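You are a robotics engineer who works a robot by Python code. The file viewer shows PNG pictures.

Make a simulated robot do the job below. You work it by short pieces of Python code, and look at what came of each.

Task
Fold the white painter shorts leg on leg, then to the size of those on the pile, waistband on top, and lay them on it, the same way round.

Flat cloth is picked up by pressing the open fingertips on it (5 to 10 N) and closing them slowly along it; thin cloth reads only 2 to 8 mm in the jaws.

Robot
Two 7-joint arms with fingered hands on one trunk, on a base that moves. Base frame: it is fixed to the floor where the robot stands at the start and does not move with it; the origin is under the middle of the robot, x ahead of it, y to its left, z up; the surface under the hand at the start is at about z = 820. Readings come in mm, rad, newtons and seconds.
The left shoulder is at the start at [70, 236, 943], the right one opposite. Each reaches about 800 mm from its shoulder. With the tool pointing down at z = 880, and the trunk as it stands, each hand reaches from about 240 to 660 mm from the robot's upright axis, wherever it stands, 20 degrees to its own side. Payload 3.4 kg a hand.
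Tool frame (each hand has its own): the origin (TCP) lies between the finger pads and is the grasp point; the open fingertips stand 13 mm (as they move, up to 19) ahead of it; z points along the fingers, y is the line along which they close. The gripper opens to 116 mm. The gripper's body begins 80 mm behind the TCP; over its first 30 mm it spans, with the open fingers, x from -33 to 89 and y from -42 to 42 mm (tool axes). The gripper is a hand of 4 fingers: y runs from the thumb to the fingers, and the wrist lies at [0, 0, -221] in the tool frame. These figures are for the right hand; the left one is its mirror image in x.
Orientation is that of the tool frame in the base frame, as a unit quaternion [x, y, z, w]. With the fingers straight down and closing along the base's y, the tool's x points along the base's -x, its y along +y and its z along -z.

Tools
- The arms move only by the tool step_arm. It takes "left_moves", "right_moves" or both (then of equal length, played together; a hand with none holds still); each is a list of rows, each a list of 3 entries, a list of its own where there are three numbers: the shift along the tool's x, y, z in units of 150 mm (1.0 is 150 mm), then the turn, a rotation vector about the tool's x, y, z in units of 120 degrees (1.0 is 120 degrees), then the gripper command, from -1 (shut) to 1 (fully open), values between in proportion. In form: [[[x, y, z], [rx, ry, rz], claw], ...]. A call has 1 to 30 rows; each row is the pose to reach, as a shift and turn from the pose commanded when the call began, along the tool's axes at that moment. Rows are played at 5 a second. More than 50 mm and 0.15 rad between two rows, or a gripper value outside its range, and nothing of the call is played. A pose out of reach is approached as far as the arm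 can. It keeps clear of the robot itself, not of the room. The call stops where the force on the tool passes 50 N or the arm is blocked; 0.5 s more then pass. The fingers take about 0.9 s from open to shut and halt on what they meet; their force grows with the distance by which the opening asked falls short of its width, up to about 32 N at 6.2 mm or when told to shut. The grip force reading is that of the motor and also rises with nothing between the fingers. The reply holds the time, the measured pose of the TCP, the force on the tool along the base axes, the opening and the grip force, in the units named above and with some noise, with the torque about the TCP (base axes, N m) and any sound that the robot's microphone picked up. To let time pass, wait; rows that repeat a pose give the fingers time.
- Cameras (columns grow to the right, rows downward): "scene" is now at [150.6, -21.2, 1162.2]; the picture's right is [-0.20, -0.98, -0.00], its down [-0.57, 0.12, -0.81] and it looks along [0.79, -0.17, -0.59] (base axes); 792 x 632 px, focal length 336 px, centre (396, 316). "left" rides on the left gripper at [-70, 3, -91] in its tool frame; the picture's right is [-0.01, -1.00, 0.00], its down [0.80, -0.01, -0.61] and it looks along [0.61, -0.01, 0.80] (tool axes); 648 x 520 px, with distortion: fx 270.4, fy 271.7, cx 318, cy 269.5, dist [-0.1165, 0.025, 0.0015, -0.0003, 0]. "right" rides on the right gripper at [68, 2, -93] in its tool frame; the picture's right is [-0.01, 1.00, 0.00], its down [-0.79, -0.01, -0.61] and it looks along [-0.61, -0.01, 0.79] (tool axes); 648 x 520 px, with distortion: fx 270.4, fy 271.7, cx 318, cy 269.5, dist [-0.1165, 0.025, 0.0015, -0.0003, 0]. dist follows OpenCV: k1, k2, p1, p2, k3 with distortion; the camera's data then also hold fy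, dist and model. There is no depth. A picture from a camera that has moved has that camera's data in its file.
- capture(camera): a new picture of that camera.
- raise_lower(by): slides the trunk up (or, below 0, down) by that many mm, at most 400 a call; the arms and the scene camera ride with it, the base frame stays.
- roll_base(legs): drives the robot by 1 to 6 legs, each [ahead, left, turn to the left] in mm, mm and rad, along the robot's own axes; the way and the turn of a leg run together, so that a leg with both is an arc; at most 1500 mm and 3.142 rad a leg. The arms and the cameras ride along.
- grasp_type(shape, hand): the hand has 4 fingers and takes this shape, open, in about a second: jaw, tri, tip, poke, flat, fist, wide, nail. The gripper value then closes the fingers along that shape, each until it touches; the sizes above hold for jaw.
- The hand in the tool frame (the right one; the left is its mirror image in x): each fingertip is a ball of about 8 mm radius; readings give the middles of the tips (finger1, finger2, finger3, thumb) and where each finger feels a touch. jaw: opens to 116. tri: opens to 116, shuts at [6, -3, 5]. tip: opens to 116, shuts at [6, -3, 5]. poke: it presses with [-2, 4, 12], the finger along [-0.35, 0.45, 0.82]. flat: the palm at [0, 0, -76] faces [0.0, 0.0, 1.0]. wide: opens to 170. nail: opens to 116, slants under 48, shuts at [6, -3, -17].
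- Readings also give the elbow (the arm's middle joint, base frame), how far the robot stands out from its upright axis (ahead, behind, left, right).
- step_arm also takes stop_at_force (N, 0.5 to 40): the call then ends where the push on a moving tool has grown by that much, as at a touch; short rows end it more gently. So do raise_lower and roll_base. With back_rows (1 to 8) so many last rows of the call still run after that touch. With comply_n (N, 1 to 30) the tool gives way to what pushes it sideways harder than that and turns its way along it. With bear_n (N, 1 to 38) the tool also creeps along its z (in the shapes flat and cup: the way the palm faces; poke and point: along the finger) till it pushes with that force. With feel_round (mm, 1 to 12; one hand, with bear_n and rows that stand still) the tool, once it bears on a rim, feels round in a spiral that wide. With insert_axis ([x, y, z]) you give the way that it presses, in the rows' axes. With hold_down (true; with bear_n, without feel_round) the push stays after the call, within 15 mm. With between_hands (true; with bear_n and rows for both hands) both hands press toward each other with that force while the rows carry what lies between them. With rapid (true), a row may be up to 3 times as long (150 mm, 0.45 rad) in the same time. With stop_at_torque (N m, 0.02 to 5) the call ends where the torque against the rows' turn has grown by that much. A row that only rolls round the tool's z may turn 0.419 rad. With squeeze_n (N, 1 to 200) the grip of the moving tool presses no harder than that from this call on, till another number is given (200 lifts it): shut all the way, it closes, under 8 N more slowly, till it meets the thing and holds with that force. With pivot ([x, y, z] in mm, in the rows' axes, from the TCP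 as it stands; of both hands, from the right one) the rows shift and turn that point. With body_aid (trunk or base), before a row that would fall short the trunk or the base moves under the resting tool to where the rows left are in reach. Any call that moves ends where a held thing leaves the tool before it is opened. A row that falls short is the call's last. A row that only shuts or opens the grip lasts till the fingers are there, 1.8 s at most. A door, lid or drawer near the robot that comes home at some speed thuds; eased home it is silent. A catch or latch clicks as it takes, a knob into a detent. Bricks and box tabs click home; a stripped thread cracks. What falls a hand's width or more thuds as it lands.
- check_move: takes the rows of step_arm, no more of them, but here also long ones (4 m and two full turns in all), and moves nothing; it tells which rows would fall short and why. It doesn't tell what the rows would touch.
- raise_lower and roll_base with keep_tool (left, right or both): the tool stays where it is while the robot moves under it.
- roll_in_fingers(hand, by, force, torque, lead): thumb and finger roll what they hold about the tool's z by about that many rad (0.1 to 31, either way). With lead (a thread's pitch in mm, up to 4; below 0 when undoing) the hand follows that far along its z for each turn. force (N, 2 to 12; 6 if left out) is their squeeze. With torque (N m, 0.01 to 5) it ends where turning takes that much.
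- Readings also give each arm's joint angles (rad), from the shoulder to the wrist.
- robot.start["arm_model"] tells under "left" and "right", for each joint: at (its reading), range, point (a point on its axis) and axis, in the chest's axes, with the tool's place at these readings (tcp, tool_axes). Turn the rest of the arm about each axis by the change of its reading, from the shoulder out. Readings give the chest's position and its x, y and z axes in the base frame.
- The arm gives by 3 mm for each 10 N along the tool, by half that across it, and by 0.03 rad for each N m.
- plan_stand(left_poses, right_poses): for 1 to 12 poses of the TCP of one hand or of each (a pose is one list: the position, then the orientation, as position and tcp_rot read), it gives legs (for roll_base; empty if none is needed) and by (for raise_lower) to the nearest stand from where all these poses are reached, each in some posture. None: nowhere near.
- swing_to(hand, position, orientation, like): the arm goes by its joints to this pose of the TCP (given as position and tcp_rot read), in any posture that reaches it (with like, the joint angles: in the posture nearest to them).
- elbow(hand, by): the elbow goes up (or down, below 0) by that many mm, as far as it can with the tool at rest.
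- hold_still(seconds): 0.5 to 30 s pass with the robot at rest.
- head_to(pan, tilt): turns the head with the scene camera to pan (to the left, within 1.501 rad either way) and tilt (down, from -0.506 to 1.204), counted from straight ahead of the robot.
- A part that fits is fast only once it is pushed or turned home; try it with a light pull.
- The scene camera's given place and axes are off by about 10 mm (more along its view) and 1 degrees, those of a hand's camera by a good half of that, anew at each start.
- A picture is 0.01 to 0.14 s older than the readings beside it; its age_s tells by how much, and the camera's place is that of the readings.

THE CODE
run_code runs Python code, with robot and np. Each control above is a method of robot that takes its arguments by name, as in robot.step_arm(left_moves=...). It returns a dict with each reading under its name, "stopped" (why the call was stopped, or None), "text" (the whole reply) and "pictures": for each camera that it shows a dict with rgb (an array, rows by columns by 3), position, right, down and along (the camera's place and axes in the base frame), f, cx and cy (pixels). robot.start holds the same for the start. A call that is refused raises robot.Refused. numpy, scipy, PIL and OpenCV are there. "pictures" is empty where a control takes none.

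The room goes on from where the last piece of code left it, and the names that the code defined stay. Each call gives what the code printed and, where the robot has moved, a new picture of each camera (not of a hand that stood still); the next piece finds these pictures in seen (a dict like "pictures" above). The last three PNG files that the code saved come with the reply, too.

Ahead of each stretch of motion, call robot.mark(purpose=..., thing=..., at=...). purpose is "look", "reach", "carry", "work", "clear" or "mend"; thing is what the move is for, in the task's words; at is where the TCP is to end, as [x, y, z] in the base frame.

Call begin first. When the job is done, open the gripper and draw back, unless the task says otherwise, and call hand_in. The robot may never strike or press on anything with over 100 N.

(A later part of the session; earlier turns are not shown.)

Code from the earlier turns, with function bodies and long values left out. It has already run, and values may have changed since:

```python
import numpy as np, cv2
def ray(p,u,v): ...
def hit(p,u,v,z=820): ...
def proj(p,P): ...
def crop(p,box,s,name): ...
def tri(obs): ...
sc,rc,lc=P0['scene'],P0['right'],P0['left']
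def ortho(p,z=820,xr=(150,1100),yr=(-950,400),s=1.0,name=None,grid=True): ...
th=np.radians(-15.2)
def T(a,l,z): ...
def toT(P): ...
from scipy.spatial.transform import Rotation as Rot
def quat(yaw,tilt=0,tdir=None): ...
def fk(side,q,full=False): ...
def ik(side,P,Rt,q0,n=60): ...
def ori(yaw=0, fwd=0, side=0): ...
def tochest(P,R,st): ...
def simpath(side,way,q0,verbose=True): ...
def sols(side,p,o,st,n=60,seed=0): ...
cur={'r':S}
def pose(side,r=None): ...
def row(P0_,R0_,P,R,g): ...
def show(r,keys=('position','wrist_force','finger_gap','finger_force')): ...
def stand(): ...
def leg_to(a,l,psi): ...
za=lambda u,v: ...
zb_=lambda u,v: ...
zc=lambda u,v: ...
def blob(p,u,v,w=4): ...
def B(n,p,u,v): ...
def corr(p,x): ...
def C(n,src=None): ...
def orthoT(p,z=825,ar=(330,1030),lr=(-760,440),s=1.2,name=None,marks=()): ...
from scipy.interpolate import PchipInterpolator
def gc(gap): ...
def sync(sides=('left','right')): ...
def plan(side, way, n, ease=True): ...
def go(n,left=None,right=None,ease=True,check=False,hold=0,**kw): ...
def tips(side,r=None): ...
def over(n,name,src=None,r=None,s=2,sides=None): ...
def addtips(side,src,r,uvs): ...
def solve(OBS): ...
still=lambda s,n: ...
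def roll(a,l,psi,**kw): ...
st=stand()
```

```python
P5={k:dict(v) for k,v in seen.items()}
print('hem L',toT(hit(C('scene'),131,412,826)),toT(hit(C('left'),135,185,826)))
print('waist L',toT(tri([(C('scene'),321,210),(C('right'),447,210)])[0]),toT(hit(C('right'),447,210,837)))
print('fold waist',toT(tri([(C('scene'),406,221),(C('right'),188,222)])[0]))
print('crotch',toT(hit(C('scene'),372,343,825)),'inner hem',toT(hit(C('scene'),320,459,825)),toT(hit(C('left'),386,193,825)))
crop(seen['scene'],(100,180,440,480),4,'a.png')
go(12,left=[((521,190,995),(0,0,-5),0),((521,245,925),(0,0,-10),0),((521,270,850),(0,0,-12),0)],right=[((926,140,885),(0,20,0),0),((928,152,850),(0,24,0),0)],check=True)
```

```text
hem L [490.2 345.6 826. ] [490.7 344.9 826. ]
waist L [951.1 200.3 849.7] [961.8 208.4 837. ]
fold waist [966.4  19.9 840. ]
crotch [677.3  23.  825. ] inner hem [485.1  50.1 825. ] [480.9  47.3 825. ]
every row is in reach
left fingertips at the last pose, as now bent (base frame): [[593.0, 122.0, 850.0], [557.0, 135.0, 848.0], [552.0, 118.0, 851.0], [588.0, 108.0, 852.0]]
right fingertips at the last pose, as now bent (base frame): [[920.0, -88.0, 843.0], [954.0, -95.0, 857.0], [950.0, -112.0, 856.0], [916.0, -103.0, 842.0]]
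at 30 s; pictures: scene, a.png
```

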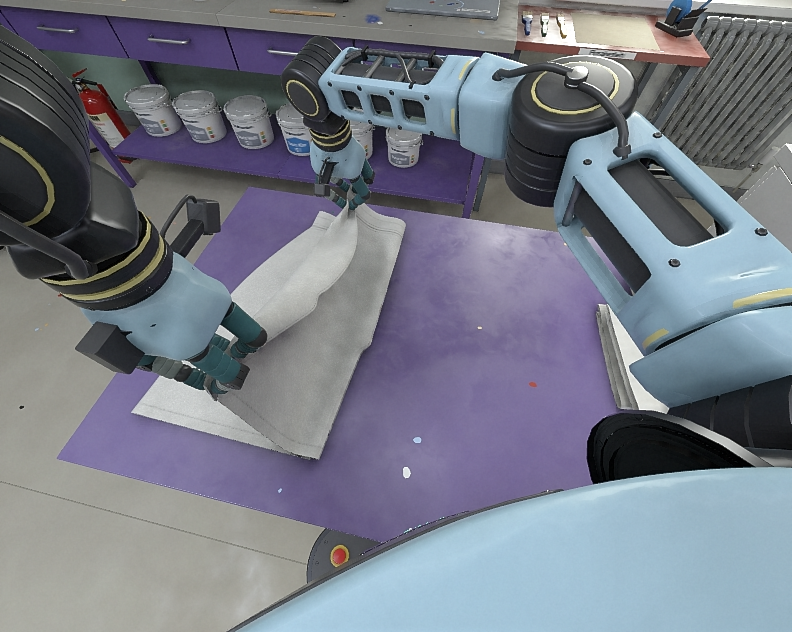

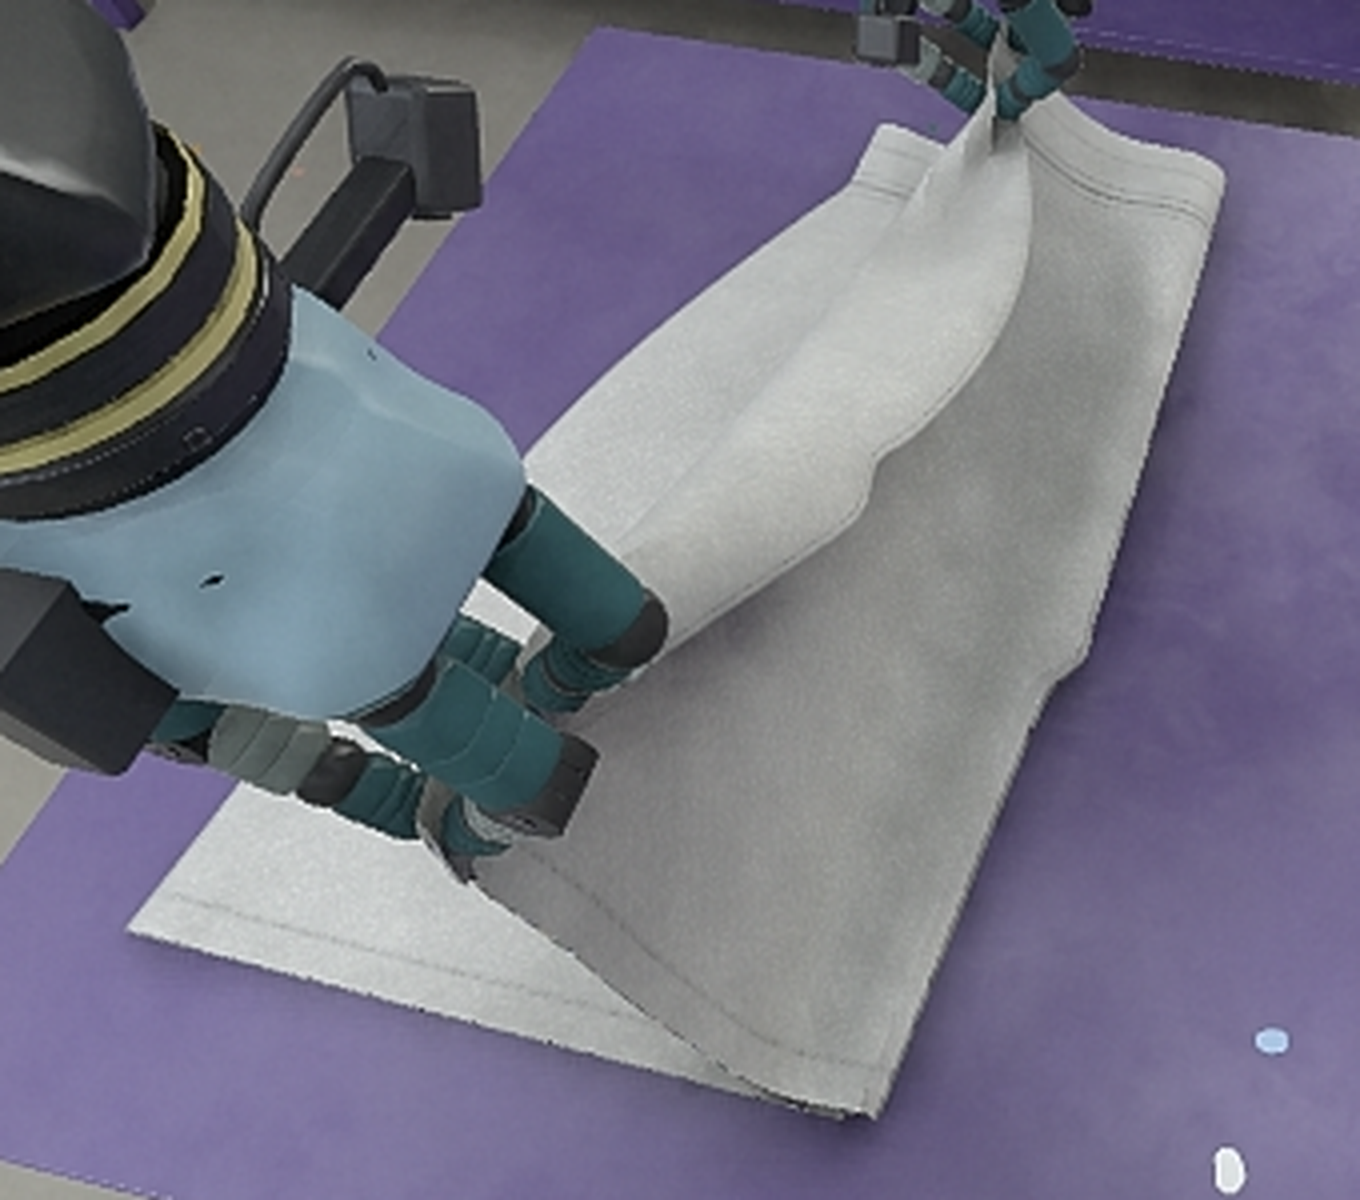

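```python
r=go(13,left=[((521,190,995),(0,0,-4),0),((521,247,925),(0,0,-8),0),((521,274,850),(0,0,-10),0)],right=[((926,140,885),(0,19,0),0),((928,150,853),(0,22,0),0)])
crop(seen['scene'],(100,180,440,480),4,'a.png')
```

```text
t 32.9 stopped: None | base [259.9, -193.6, 0.346] chest z 1142.2
  left T [520.  273.2 850.7] F [-0.4, -1.2, 0.3] gap 15.7 grip 31.5 q [ 1.74  0.99 -1.99  1.99 -1.43  1.22 -1.25]
  right T [927.1 149.4 853.6] F [-0.7, 1.7, 3.9] gap 16.3 grip 32.0 q [ 1.56  0.15 -1.89  0.81  1.4  -1.22 -0.2 ]
at 33 s; pictures: scene, right, left, a.png
```

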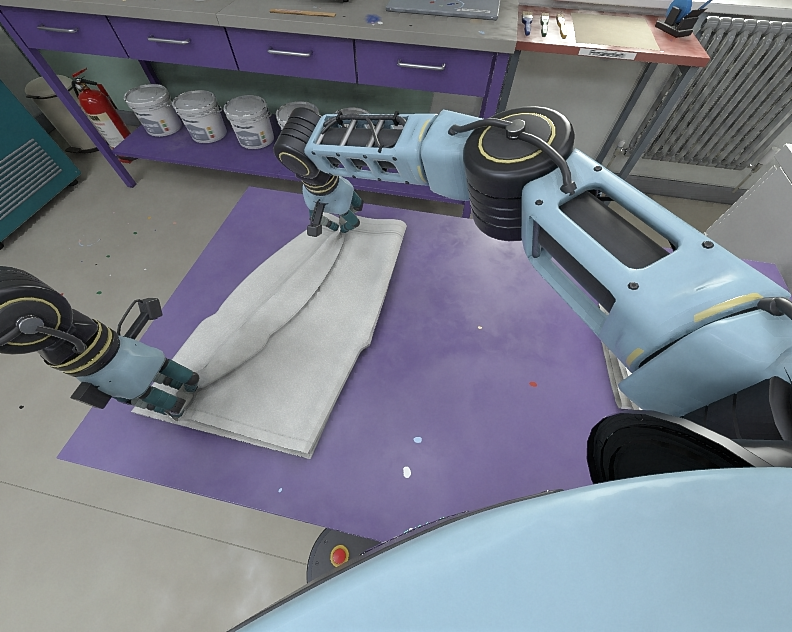

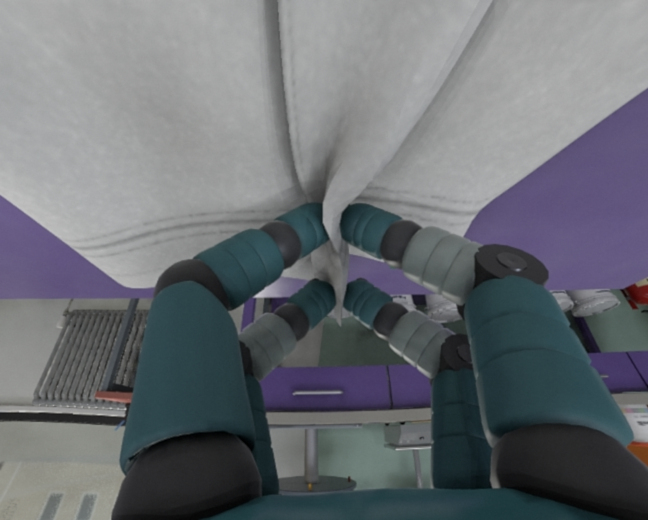

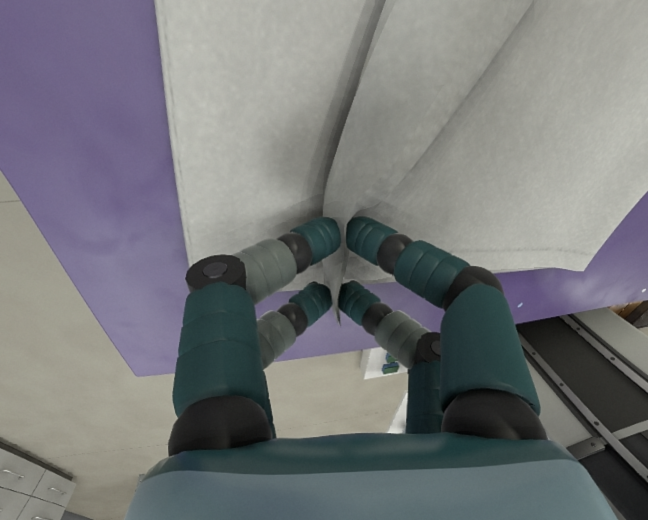

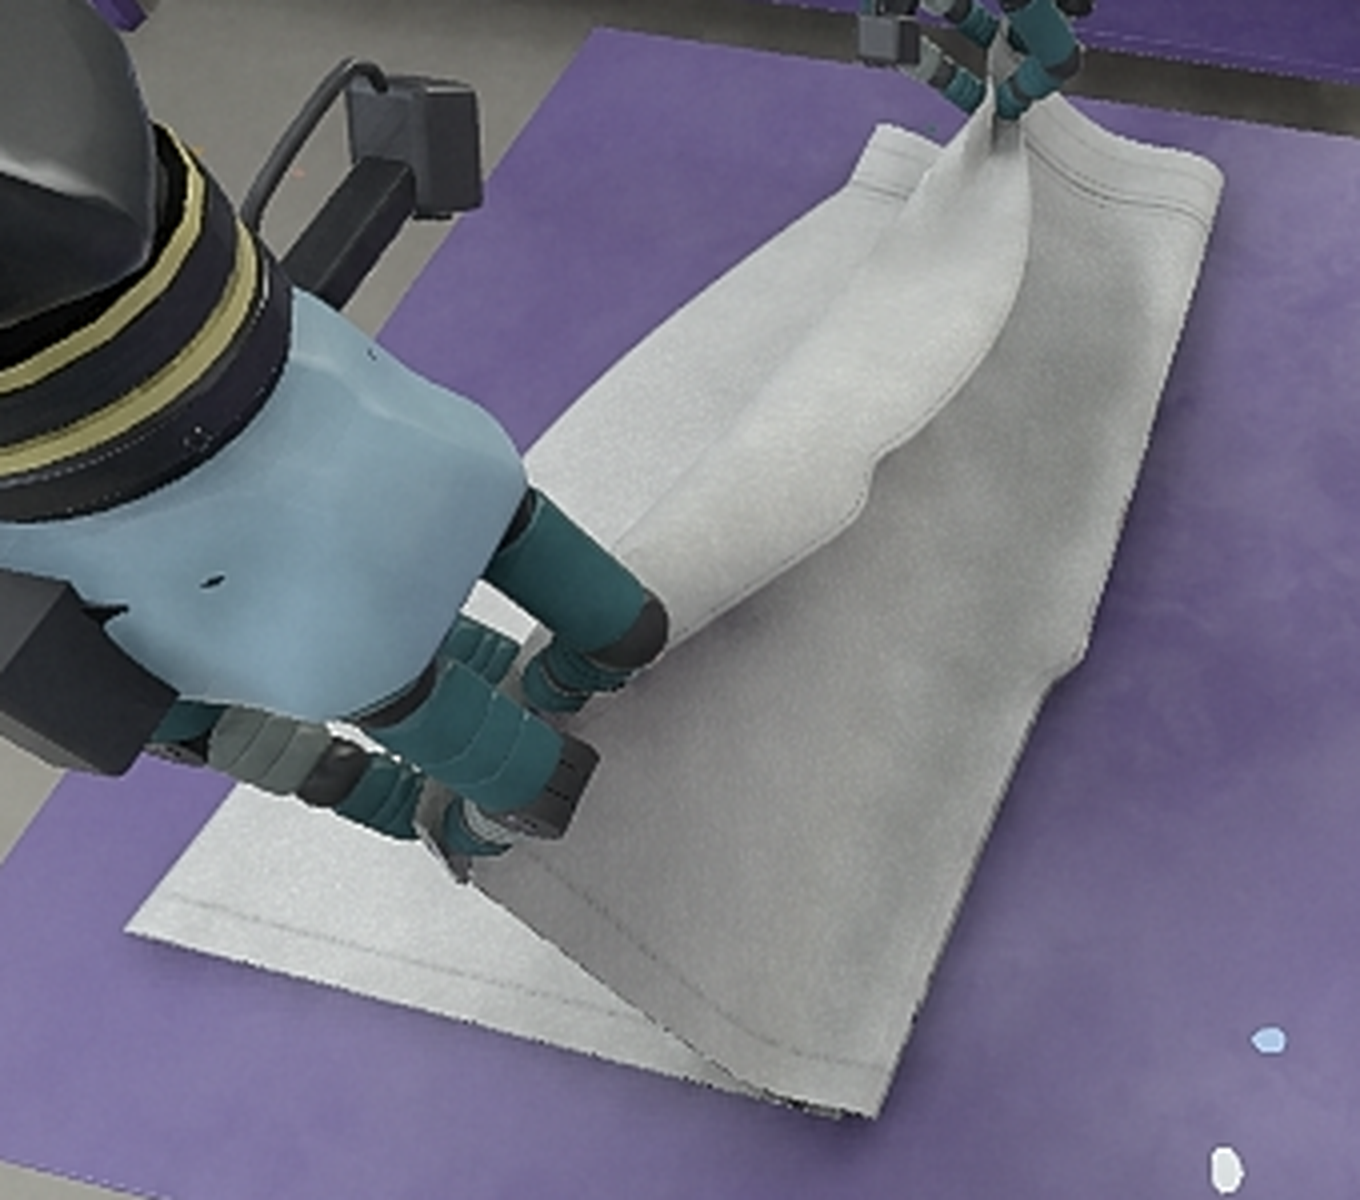

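```python
orthoT(C('scene'),828,ar=(400,1030),lr=(-120,440),s=1.6,name='a.png')
robot.mark(purpose='clear',thing='white painter shorts',at=list(T(521,380,900)))
r=go(12,left=[((521,298,849),(0,0,-3),48,.3),((521,345,847),(0,0,4),56,.65),((521,372,862),(0,0,6),60,.83),((521,382,900),(0,0,6),60,1)],
 right=[((928,174,853),(0,22,7),48,.3),((928,220,853),(0,23,16),56,.65),((926,245,868),(0,24,21),60,.83),((920,252,905),(0,24,23),60,1)],ease=False)
```

```text
t 36.8 stopped: None | base [259.9, -193.6, 0.346] chest z 1143.0
  left T [521.2 379.9 900.7] F [-1.7, -1.3, 1.1] gap 59.4 grip 0.0 q [ 1.89  1.03 -2.01  1.89 -1.58  1.39 -1.35]
  right T [920.5 249.9 905.8] F [2.1, 2.4, 2.9] gap 60.2 grip 0.1 q [ 1.58  0.09 -1.82  0.77  1.4  -0.93 -0.06]
at 37 s; pictures: scene, right, left, a.png
```

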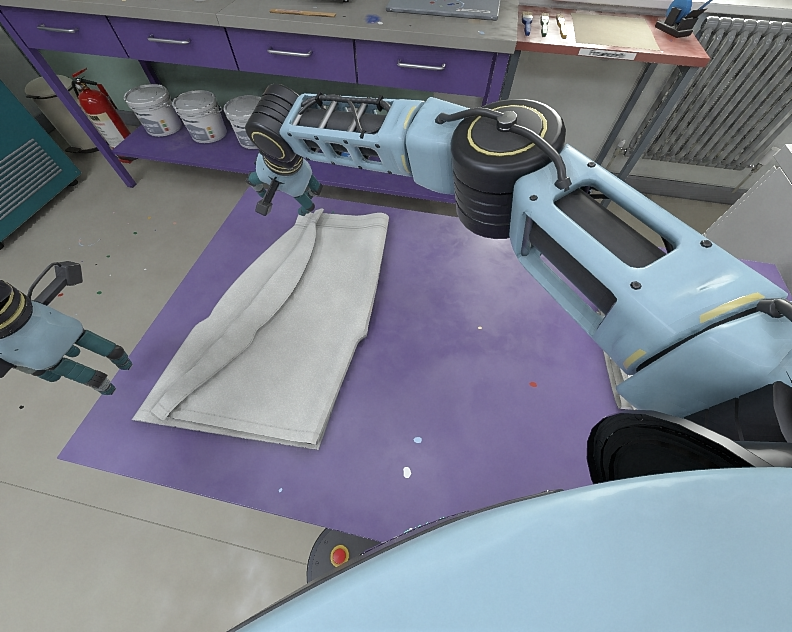

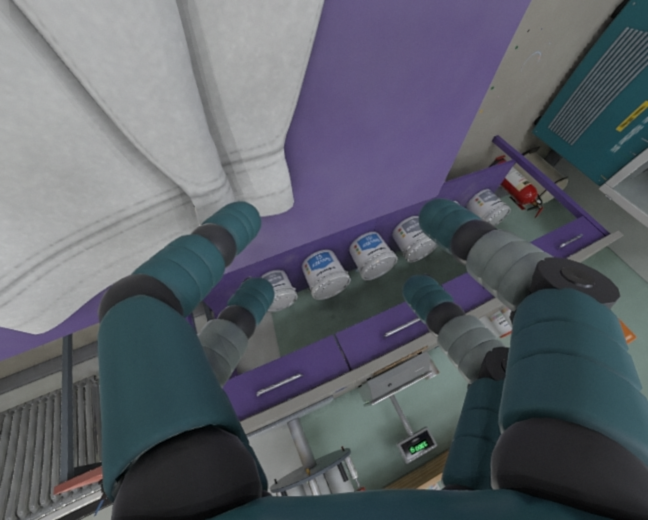

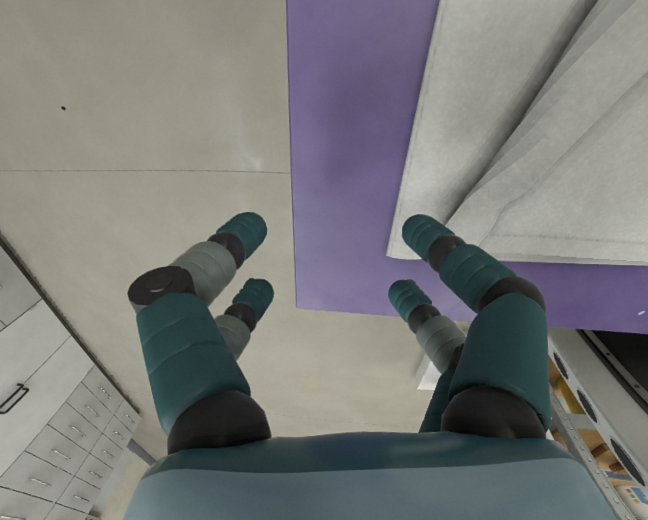

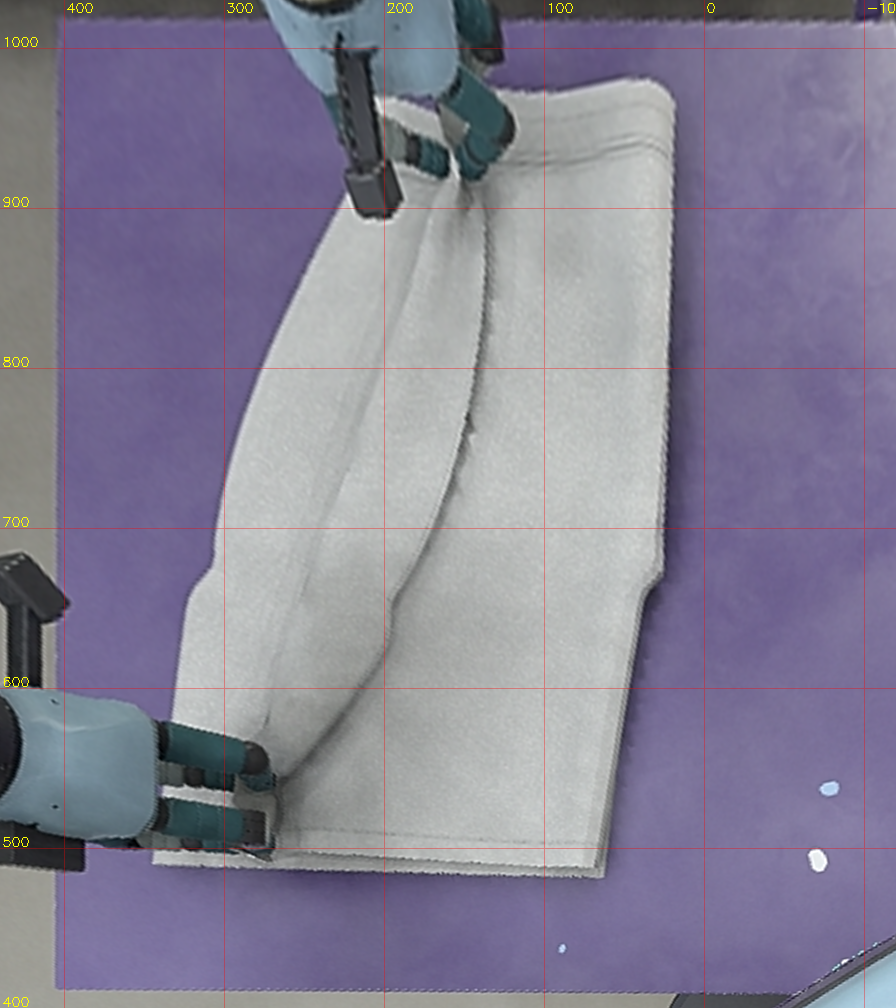

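```python
P6={k:dict(v) for k,v in seen.items()}
orthoT(C('scene'),830,ar=(400,1030),lr=(-60,440),s=2,name='a.png')
crop(seen['scene'],(110,190,410,460),5,'b.png')
crop(seen['left'],(370,0,648,280),4,'c.png')
```

```text
at 37 s; pictures: a.png, b.png, c.png
```

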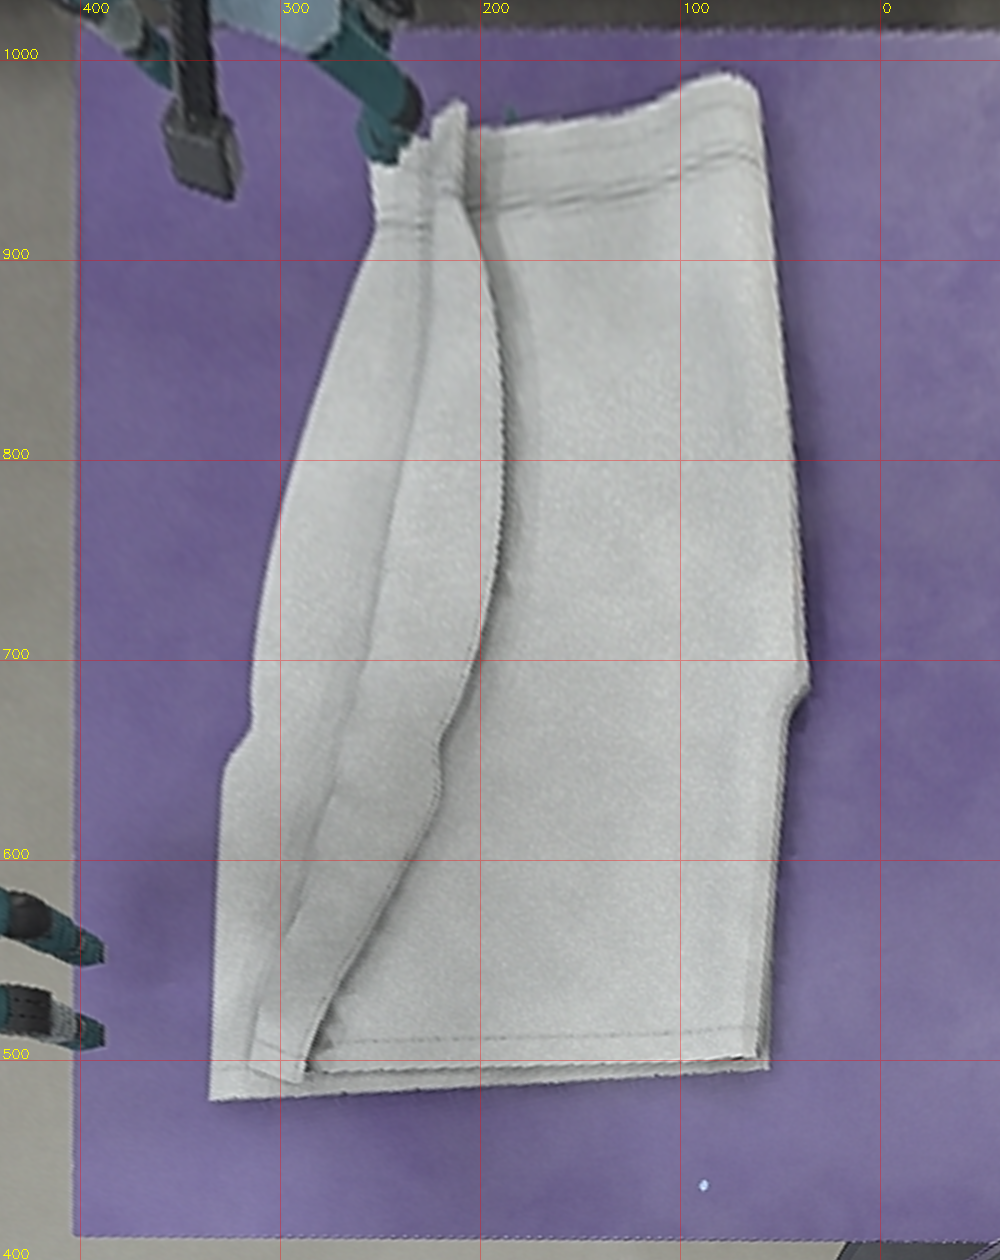

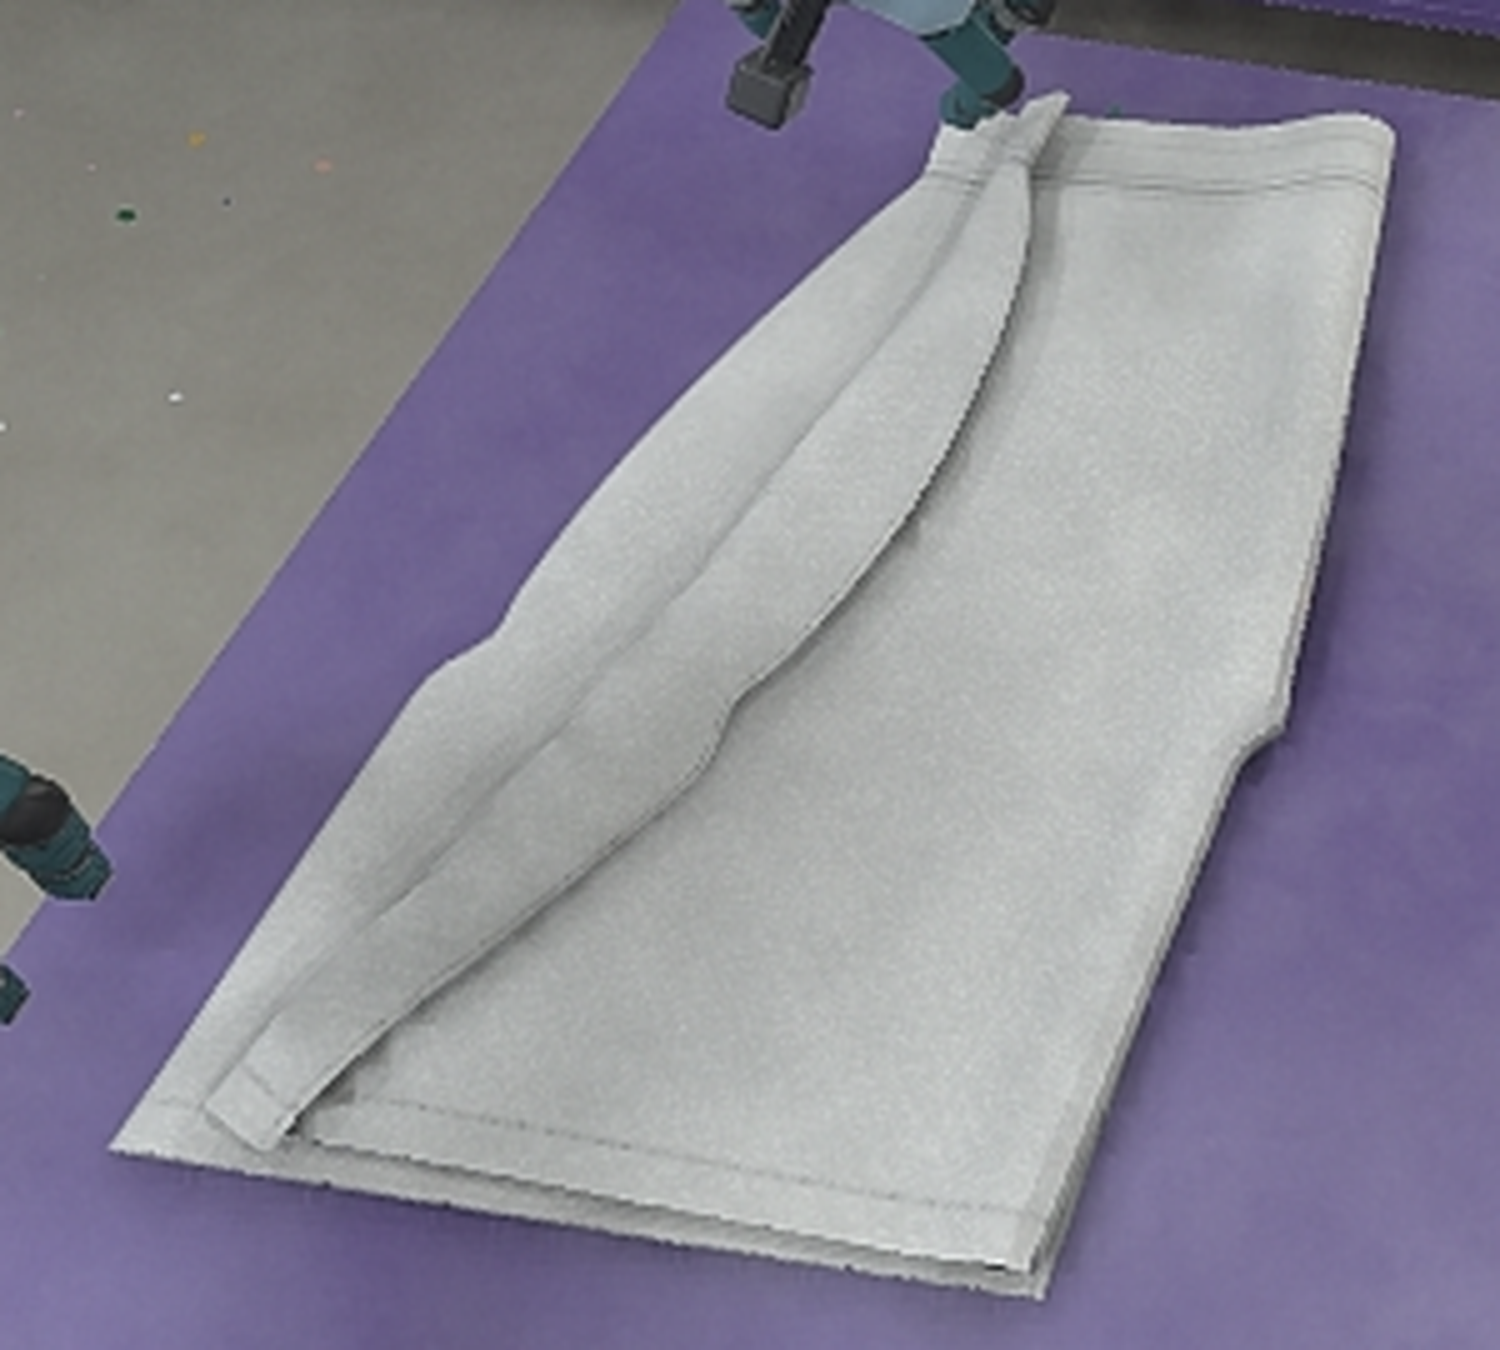

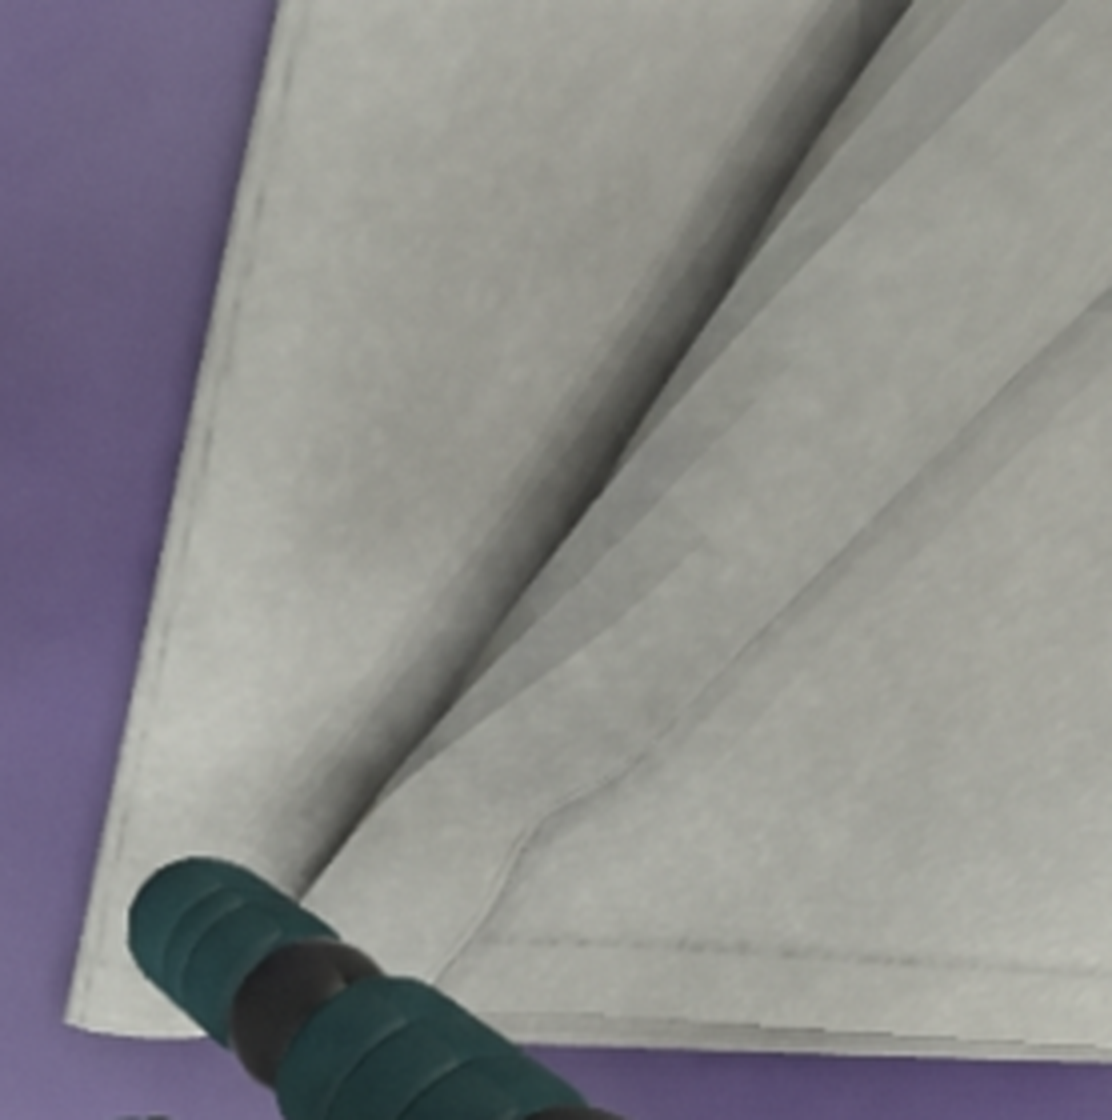

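```python
def curve3d(pA,ptsA,pB,ptsB,zr=(815,900)):
    # for each pixel of A find z where it projects on polyline B
    Bp=np.array(ptsB,float);t=np.r_[0,np.cumsum(np.linalg.norm(np.diff(Bp,axis=0),axis=1))];Bd=PchipInterpolator(t,Bp)(np.linspace(0,t[-1],800))
    out=[]
    for u,v in ptsA:
        zs=np.arange(zr[0],zr[1],0.5);X=np.array([hit(pA,u,v,z) for z in zs]);pr=proj(pB,X)
        d=np.linalg.norm(pr[:,None]-Bd[None],axis=2).min(1);i=d.argmin();out.append((toT(X[i]),round(d[i],1)))
    return out
sb=lambda u,v:(110+u/5-.4,190+v/5-.4)
edgeS=[sb(*p) for p in [(1066,95),(1030,170),(1030,220),(1015,290),(985,380),(930,490),(860,575),(790,650),(735,705),(705,765),(600,855),(500,940),(400,1020),(290,1125)]]
crop(seen['right'],(0,0,324,260),4,'a.png')
for o in curve3d(C('right'),[(196,208),(188,193),(165,172),(130,135),(100,104),(60,58),(20,12)],C('scene'),edgeS):print(o)
lcx=lambda u,v:(370+u/4-.4,v/4-.4)
for o in curve3d(C('left'),[lcx(*p) for p in [(440,985),(530,830),(640,755),(800,595),(1000,400),(1108,295)]],C('scene'),edgeS):print(o)
```

```text
(array([920.2, 200.9, 848. ]), np.float64(0.1))
(array([913.5, 200.4, 844. ]), np.float64(0.1))
(array([899.7, 196. , 843. ]), np.float64(0.2))
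(array([882. , 190.9, 839. ]), np.float64(0.1))
(array([868.2, 188.2, 840. ]), np.float64(0.1))
(array([853.7, 186.4, 840.5]), np.float64(0.1))
(array([844.5, 185.3, 839.5]), np.float64(0.1))
(array([503.9, 281. , 836. ]), np.float64(0.2))
(array([531. , 273.1, 830.5]), np.float64(0.1))
(array([546.3, 262.7, 834. ]), np.float64(0.2))
(array([571.5, 249.1, 833.5]), np.float64(0.2))
(array([596.6, 236.1, 833. ]), np.float64(0.2))
(array([607. , 230.9, 832. ]), np.float64(0.2))
at 37 s; pictures: a.png
```

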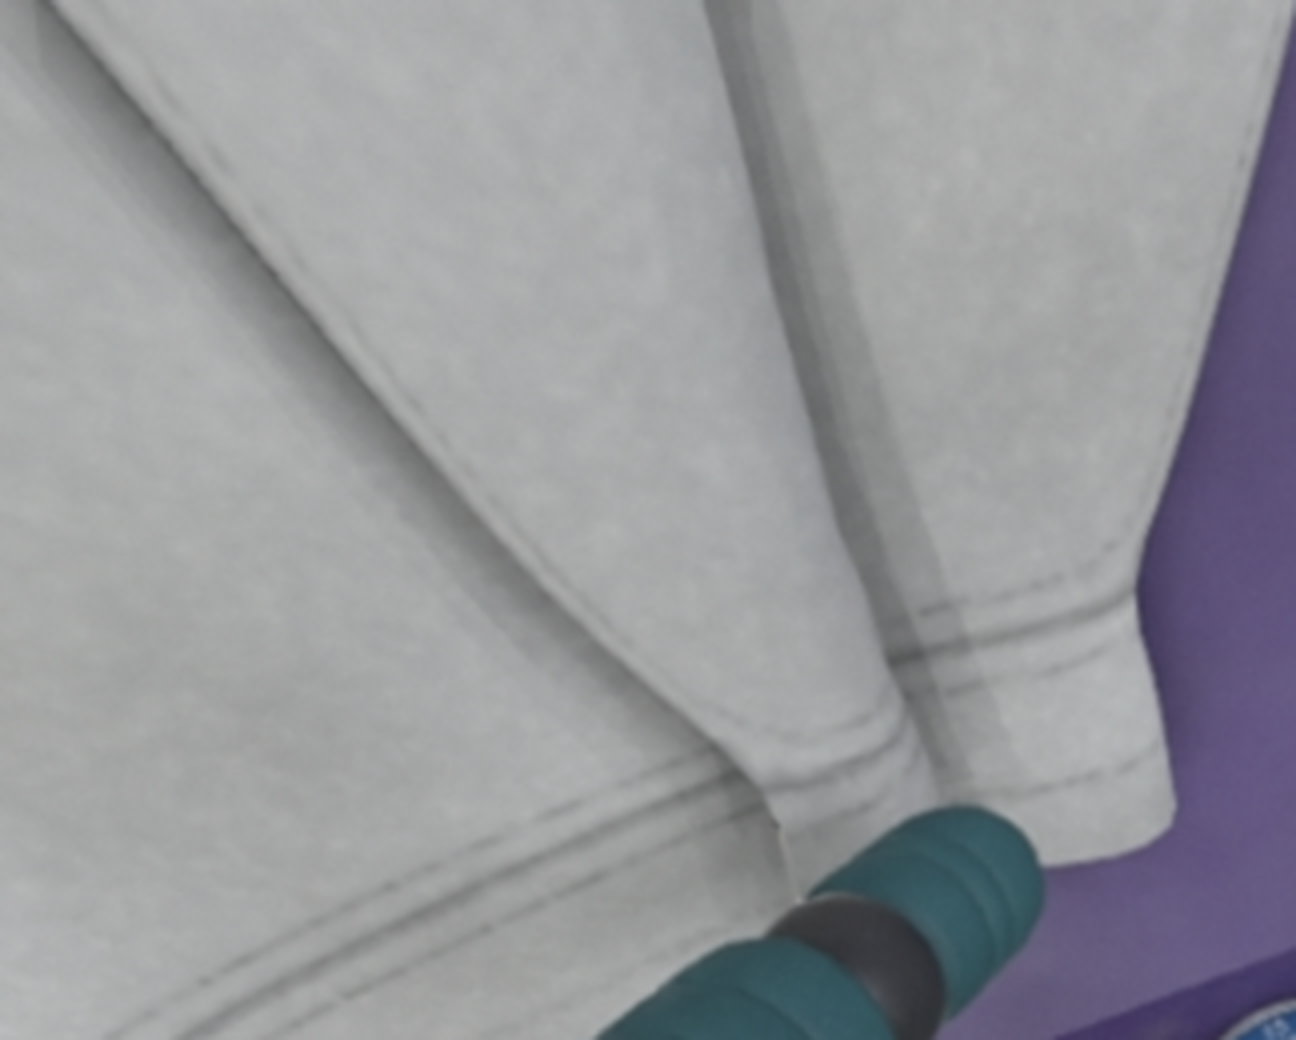

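```python
def tcp_for(tip_T,o,gap,side_sign):
    # TCP (table frame) so that the middle of the tip pair on tool side_sign*y is at tip_T
    R=ori(*o);return toT(T(*tip_T)-R@np.array([0,side_sign*(gap/2+8),5.]))
robot.mark(purpose='mend',thing='turned-back side seam of the white painter shorts',at=list(T(815,215,845)))
oL=(0,0,7)
pA=tcp_for((815,168,870),oL,80,-1);pB=tcp_for((815,168,835),oL,80,-1);print(pA,pB)
r=go(14,left=[((660,330,925),(0,0,7),80,.4),(pA+[-10,8,15],oL,80,.78),(pB,oL,80,1)],
 right=[((905,170,915),(45,12,10),40,.35),((892,102,885),(90,2,3),20,.75),((892,100,843),(90,0,0),20,1)])
if r:
    r=show(robot.step_arm(right_moves=still('right',5),bear_n=8,hold_down=True));sync(('right',))
    print(tips('left'),tips('right'))
```

```text
[815.  215.  880.8] [815.  215.  845.8]
NOT PLAYED left hand would fall short: row 10, 11, 12, 13, 14 (row 10: joint 2 at its end (1 is at the shoulder); short by 13.0 mm and 0.0 rad; no clear posture reaches the last pose from here; it does with the base 100.0 mm ahead and 0.0 to the left; it does with the tool turned by [0.262, -0.454, -0.052] rad about the base axes; with body_aid the robot looks for a place from which the rows are in reach)
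left fingertips at the last pose, as now bent (base frame): [[871.0, 24.0, 847.0], [834.0, 34.0, 846.0], [814.0, -38.0, 838.0], [850.0, -48.0, 838.0]]
right fingertips at the last pose, as now bent (base frame): [[845.0, -147.0, 839.0], [855.0, -111.0, 839.0], [929.0, -131.0, 838.0], [920.0, -167.0, 838.0]]
at 37 s; pictures: scene
```

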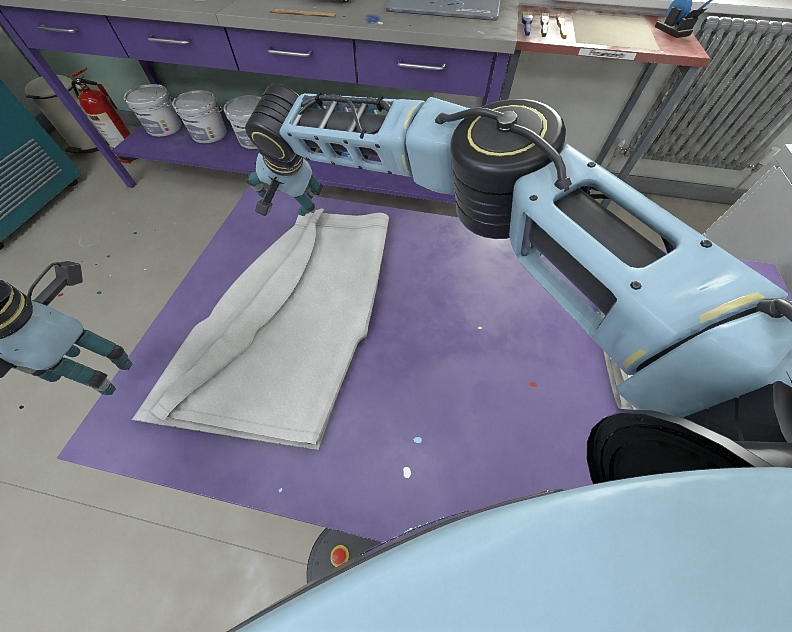

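```python
print([hit(rc,u,v,z).round() for u,v in [(323,5),(491,0),(400,48)] for z in (150,240)])
def rel(p,o,st_new):
    # pose to hold now so that it is (p,o) once the base stands at st_new
    st=stand();Pc,Rc=tochest(T(*p),ori(*o),(*st_new,st[3]));Rb=Rot.from_euler('z',th+np.radians(st[2])).as_matrix()
    return toT(Rb@Pc+T(st[0],st[1],st[3])),Rb@Rc
sn=(365,48,7)
pl,Rl=rel((790,240,925),(0,0,7),sn);pr,Rr=rel((895,95,925),(90,0,0),sn);print(pl,pr)
r=go(17,left=[((555,320,922),ori(14,0,7),70,.5),(pl,Rl,80,1)],right=[((860,222,935),ori(45,15,14),45,.4),(pr,Rr,20,1)])
if r: r=roll(*sn)
```

```text
[array([ 117., -221.,  150.]), array([ 134., -222.,  240.]), array([ 94., 271., 150.]), array([112., 226., 240.]), array([222.,  18., 150.]), array([229.,  -5., 240.])]
[586.6 250.5 925. ] [747.4 171.8 925. ]
Traceback (most recent call last):
  File "code27", line 9, in <module>
    r=go(17,left=[((555,320,922),ori(14,0,7),70,.5),(pl,Rl,80,1)],right=[((860,222,935),ori(45,15,14),45,.4),(pr,Rr,20,1)])
  File "code11", line 28, in go
    r=show(robot.step_arm(**a,**kw))
           ~~~~~~~~~~~~~~^^^^^^^^^^
Refused: row 7 steps farther than a row can; nothing moved
at 37 s; pictures: scene
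```

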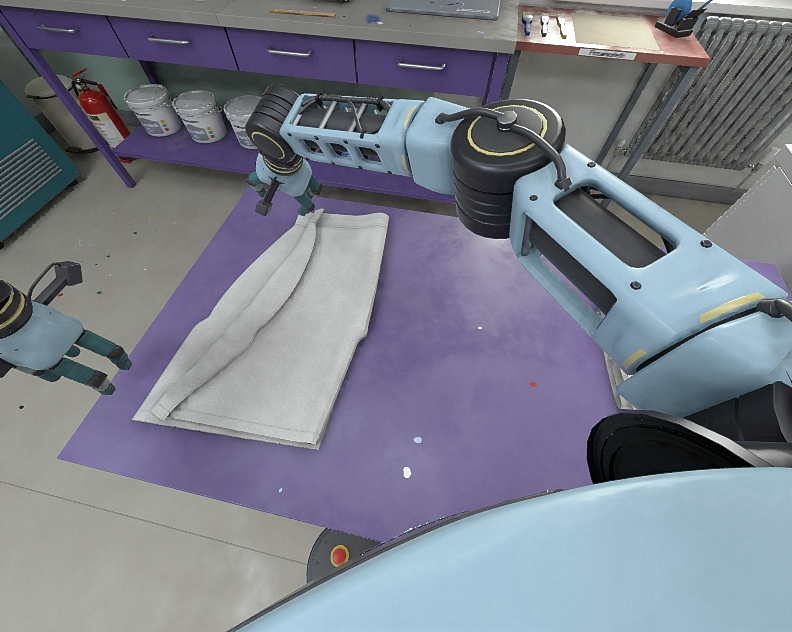

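```python
def ok_rows(rows):
    p=np.zeros(3);R=Rot.identity()
    for w in rows:
        p2=np.array(w[0])*150;R2=Rot.from_rotvec(np.array(w[1])*np.radians(120))
        if np.linalg.norm(p2-p)>48 or (R.inv()*R2).magnitude()>0.145:return False
        p,R=p2,R2
    return True
_go=go
def go(n,left=None,right=None,ease=True,**kw):
    while n<30 and not all(ok_rows(plan(s,w,n,ease)[0]) for s,w in (('left',left),('right',right)) if w): n+=1
    return _go(n,left=left,right=right,ease=ease,**kw)
r=go(17,left=[((555,320,922),ori(14,0,7),70,.5),(pl,Rl,80,1)],right=[((860,222,935),ori(47,14,13),45,.42),(pr,Rr,20,1)])
if r: r=roll(*sn)
```

```text
t 41.8 stopped: None | base [259.9, -193.6, 0.346] chest z 1143.8
  left T [586.6 248.2 925.3] F [0.0, -0.3, 0.9] gap 78.4 grip 0.1 q [ 1.88  0.61 -1.92  1.86 -1.44  1.45 -0.5 ]
  right T [747.6 169.5 926.1] F [-2.0, -1.6, -5.1] gap 20.5 grip 0.2 q [ 1.67  0.2  -1.71  1.21  1.7  -1.49 -2.02]
t 44.0 stopped: None | base [355.9, -47.5, -0.141] chest z 1143.7
  left T [788.3 235.9 925.1] F [-0.8, 0.0, 0.0] gap 78.4 grip 0.1 q [ 1.88  0.61 -1.92  1.86 -1.43  1.45 -0.5 ]
  right T [893.8  91.3 925. ] F [-2.7, 0.1, -5.1] gap 20.5 grip 0.0 q [ 1.67  0.2  -1.71  1.2   1.7  -1.49 -2.02]
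stand [ 355.9   47.5    7.1 1143.7]
at 44 s; pictures: scene, right, left
```

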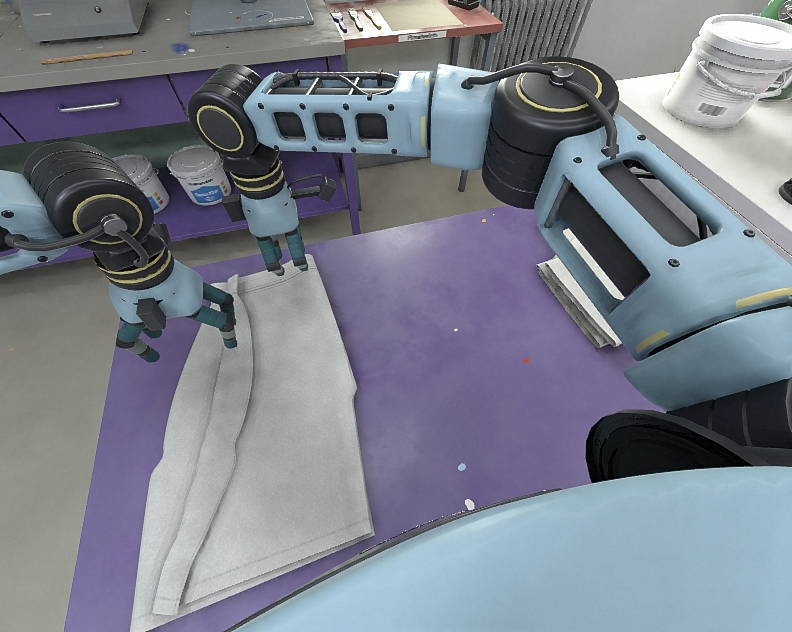

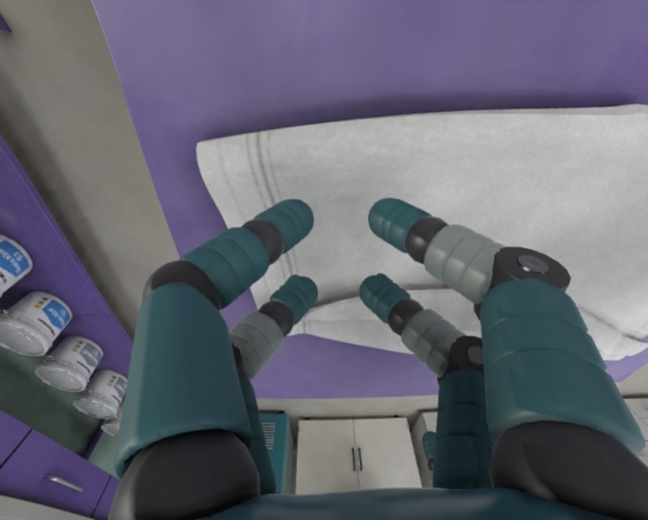

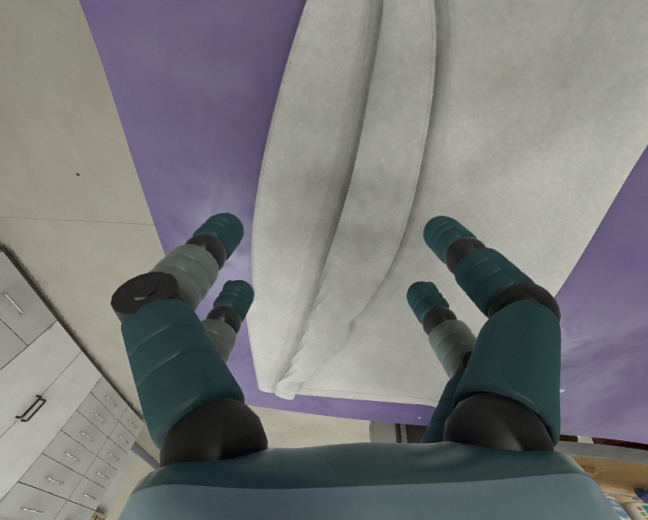

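```python
print([toT(hit(C('left'),u,v,838)) for u,v in [(435,5),(435,70),(425,145),(405,235)]])
r=go(7,left=[(pA+[-6,3,10],oL,80,.5),(pB,oL,80,1)],right=[((892,100,842),(90,0,0),20,1)])
if r:
    r=show(robot.step_arm(right_moves=still('right',5),bear_n=3,hold_down=True));sync(('right',))
    print(tips('left'),tips('right'))
```

```text
[array([898.8, 194. , 838. ]), array([870., 188., 838.]), array([829. , 185.5, 838. ]), array([764. , 186.1, 838. ])]
t 46.0 stopped: None | base [356.0, -47.4, -0.141] chest z 1143.8
  left T [814.3 214.4 846.1] F [-1.3, -0.3, 0.4] gap 78.4 grip 0.0 q [ 1.71  0.46 -1.97  1.67 -1.54  1.33 -0.51]
  right T [891.6  99.5 842.6] F [-2.8, -0.6, -4.1] gap 20.5 grip 0.1 q [ 1.52  0.15 -1.75  1.14  1.6  -1.37 -2.03]
t 47.7 stopped: None | base [356.0, -47.4, -0.141] chest z 1143.9
  left T [813.7 214.3 846.1] F [-1.0, -1.1, 0.3] gap 78.4 grip 0.1 q [ 1.71  0.46 -1.98  1.67 -1.54  1.33 -0.51]
  right T [891.4  99.4 837.3] F [-1.4, -1.0, 7.6] gap 19.4 grip 0.1 q [ 1.5   0.14 -1.76  1.13  1.59 -1.36 -2.03]
[[833.4 261.8 847.6]
 [794.5 261.7 846.6]
 [795.  166.9 834.9]
 [831.5 168.3 834.7]] [[873.3  80.1 832.4]
 [874.9 118.3 833.1]
 [909.7 118.8 833.2]
 [908.8  80.5 832.5]]
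at 48 s; pictures: scene, right, left
```

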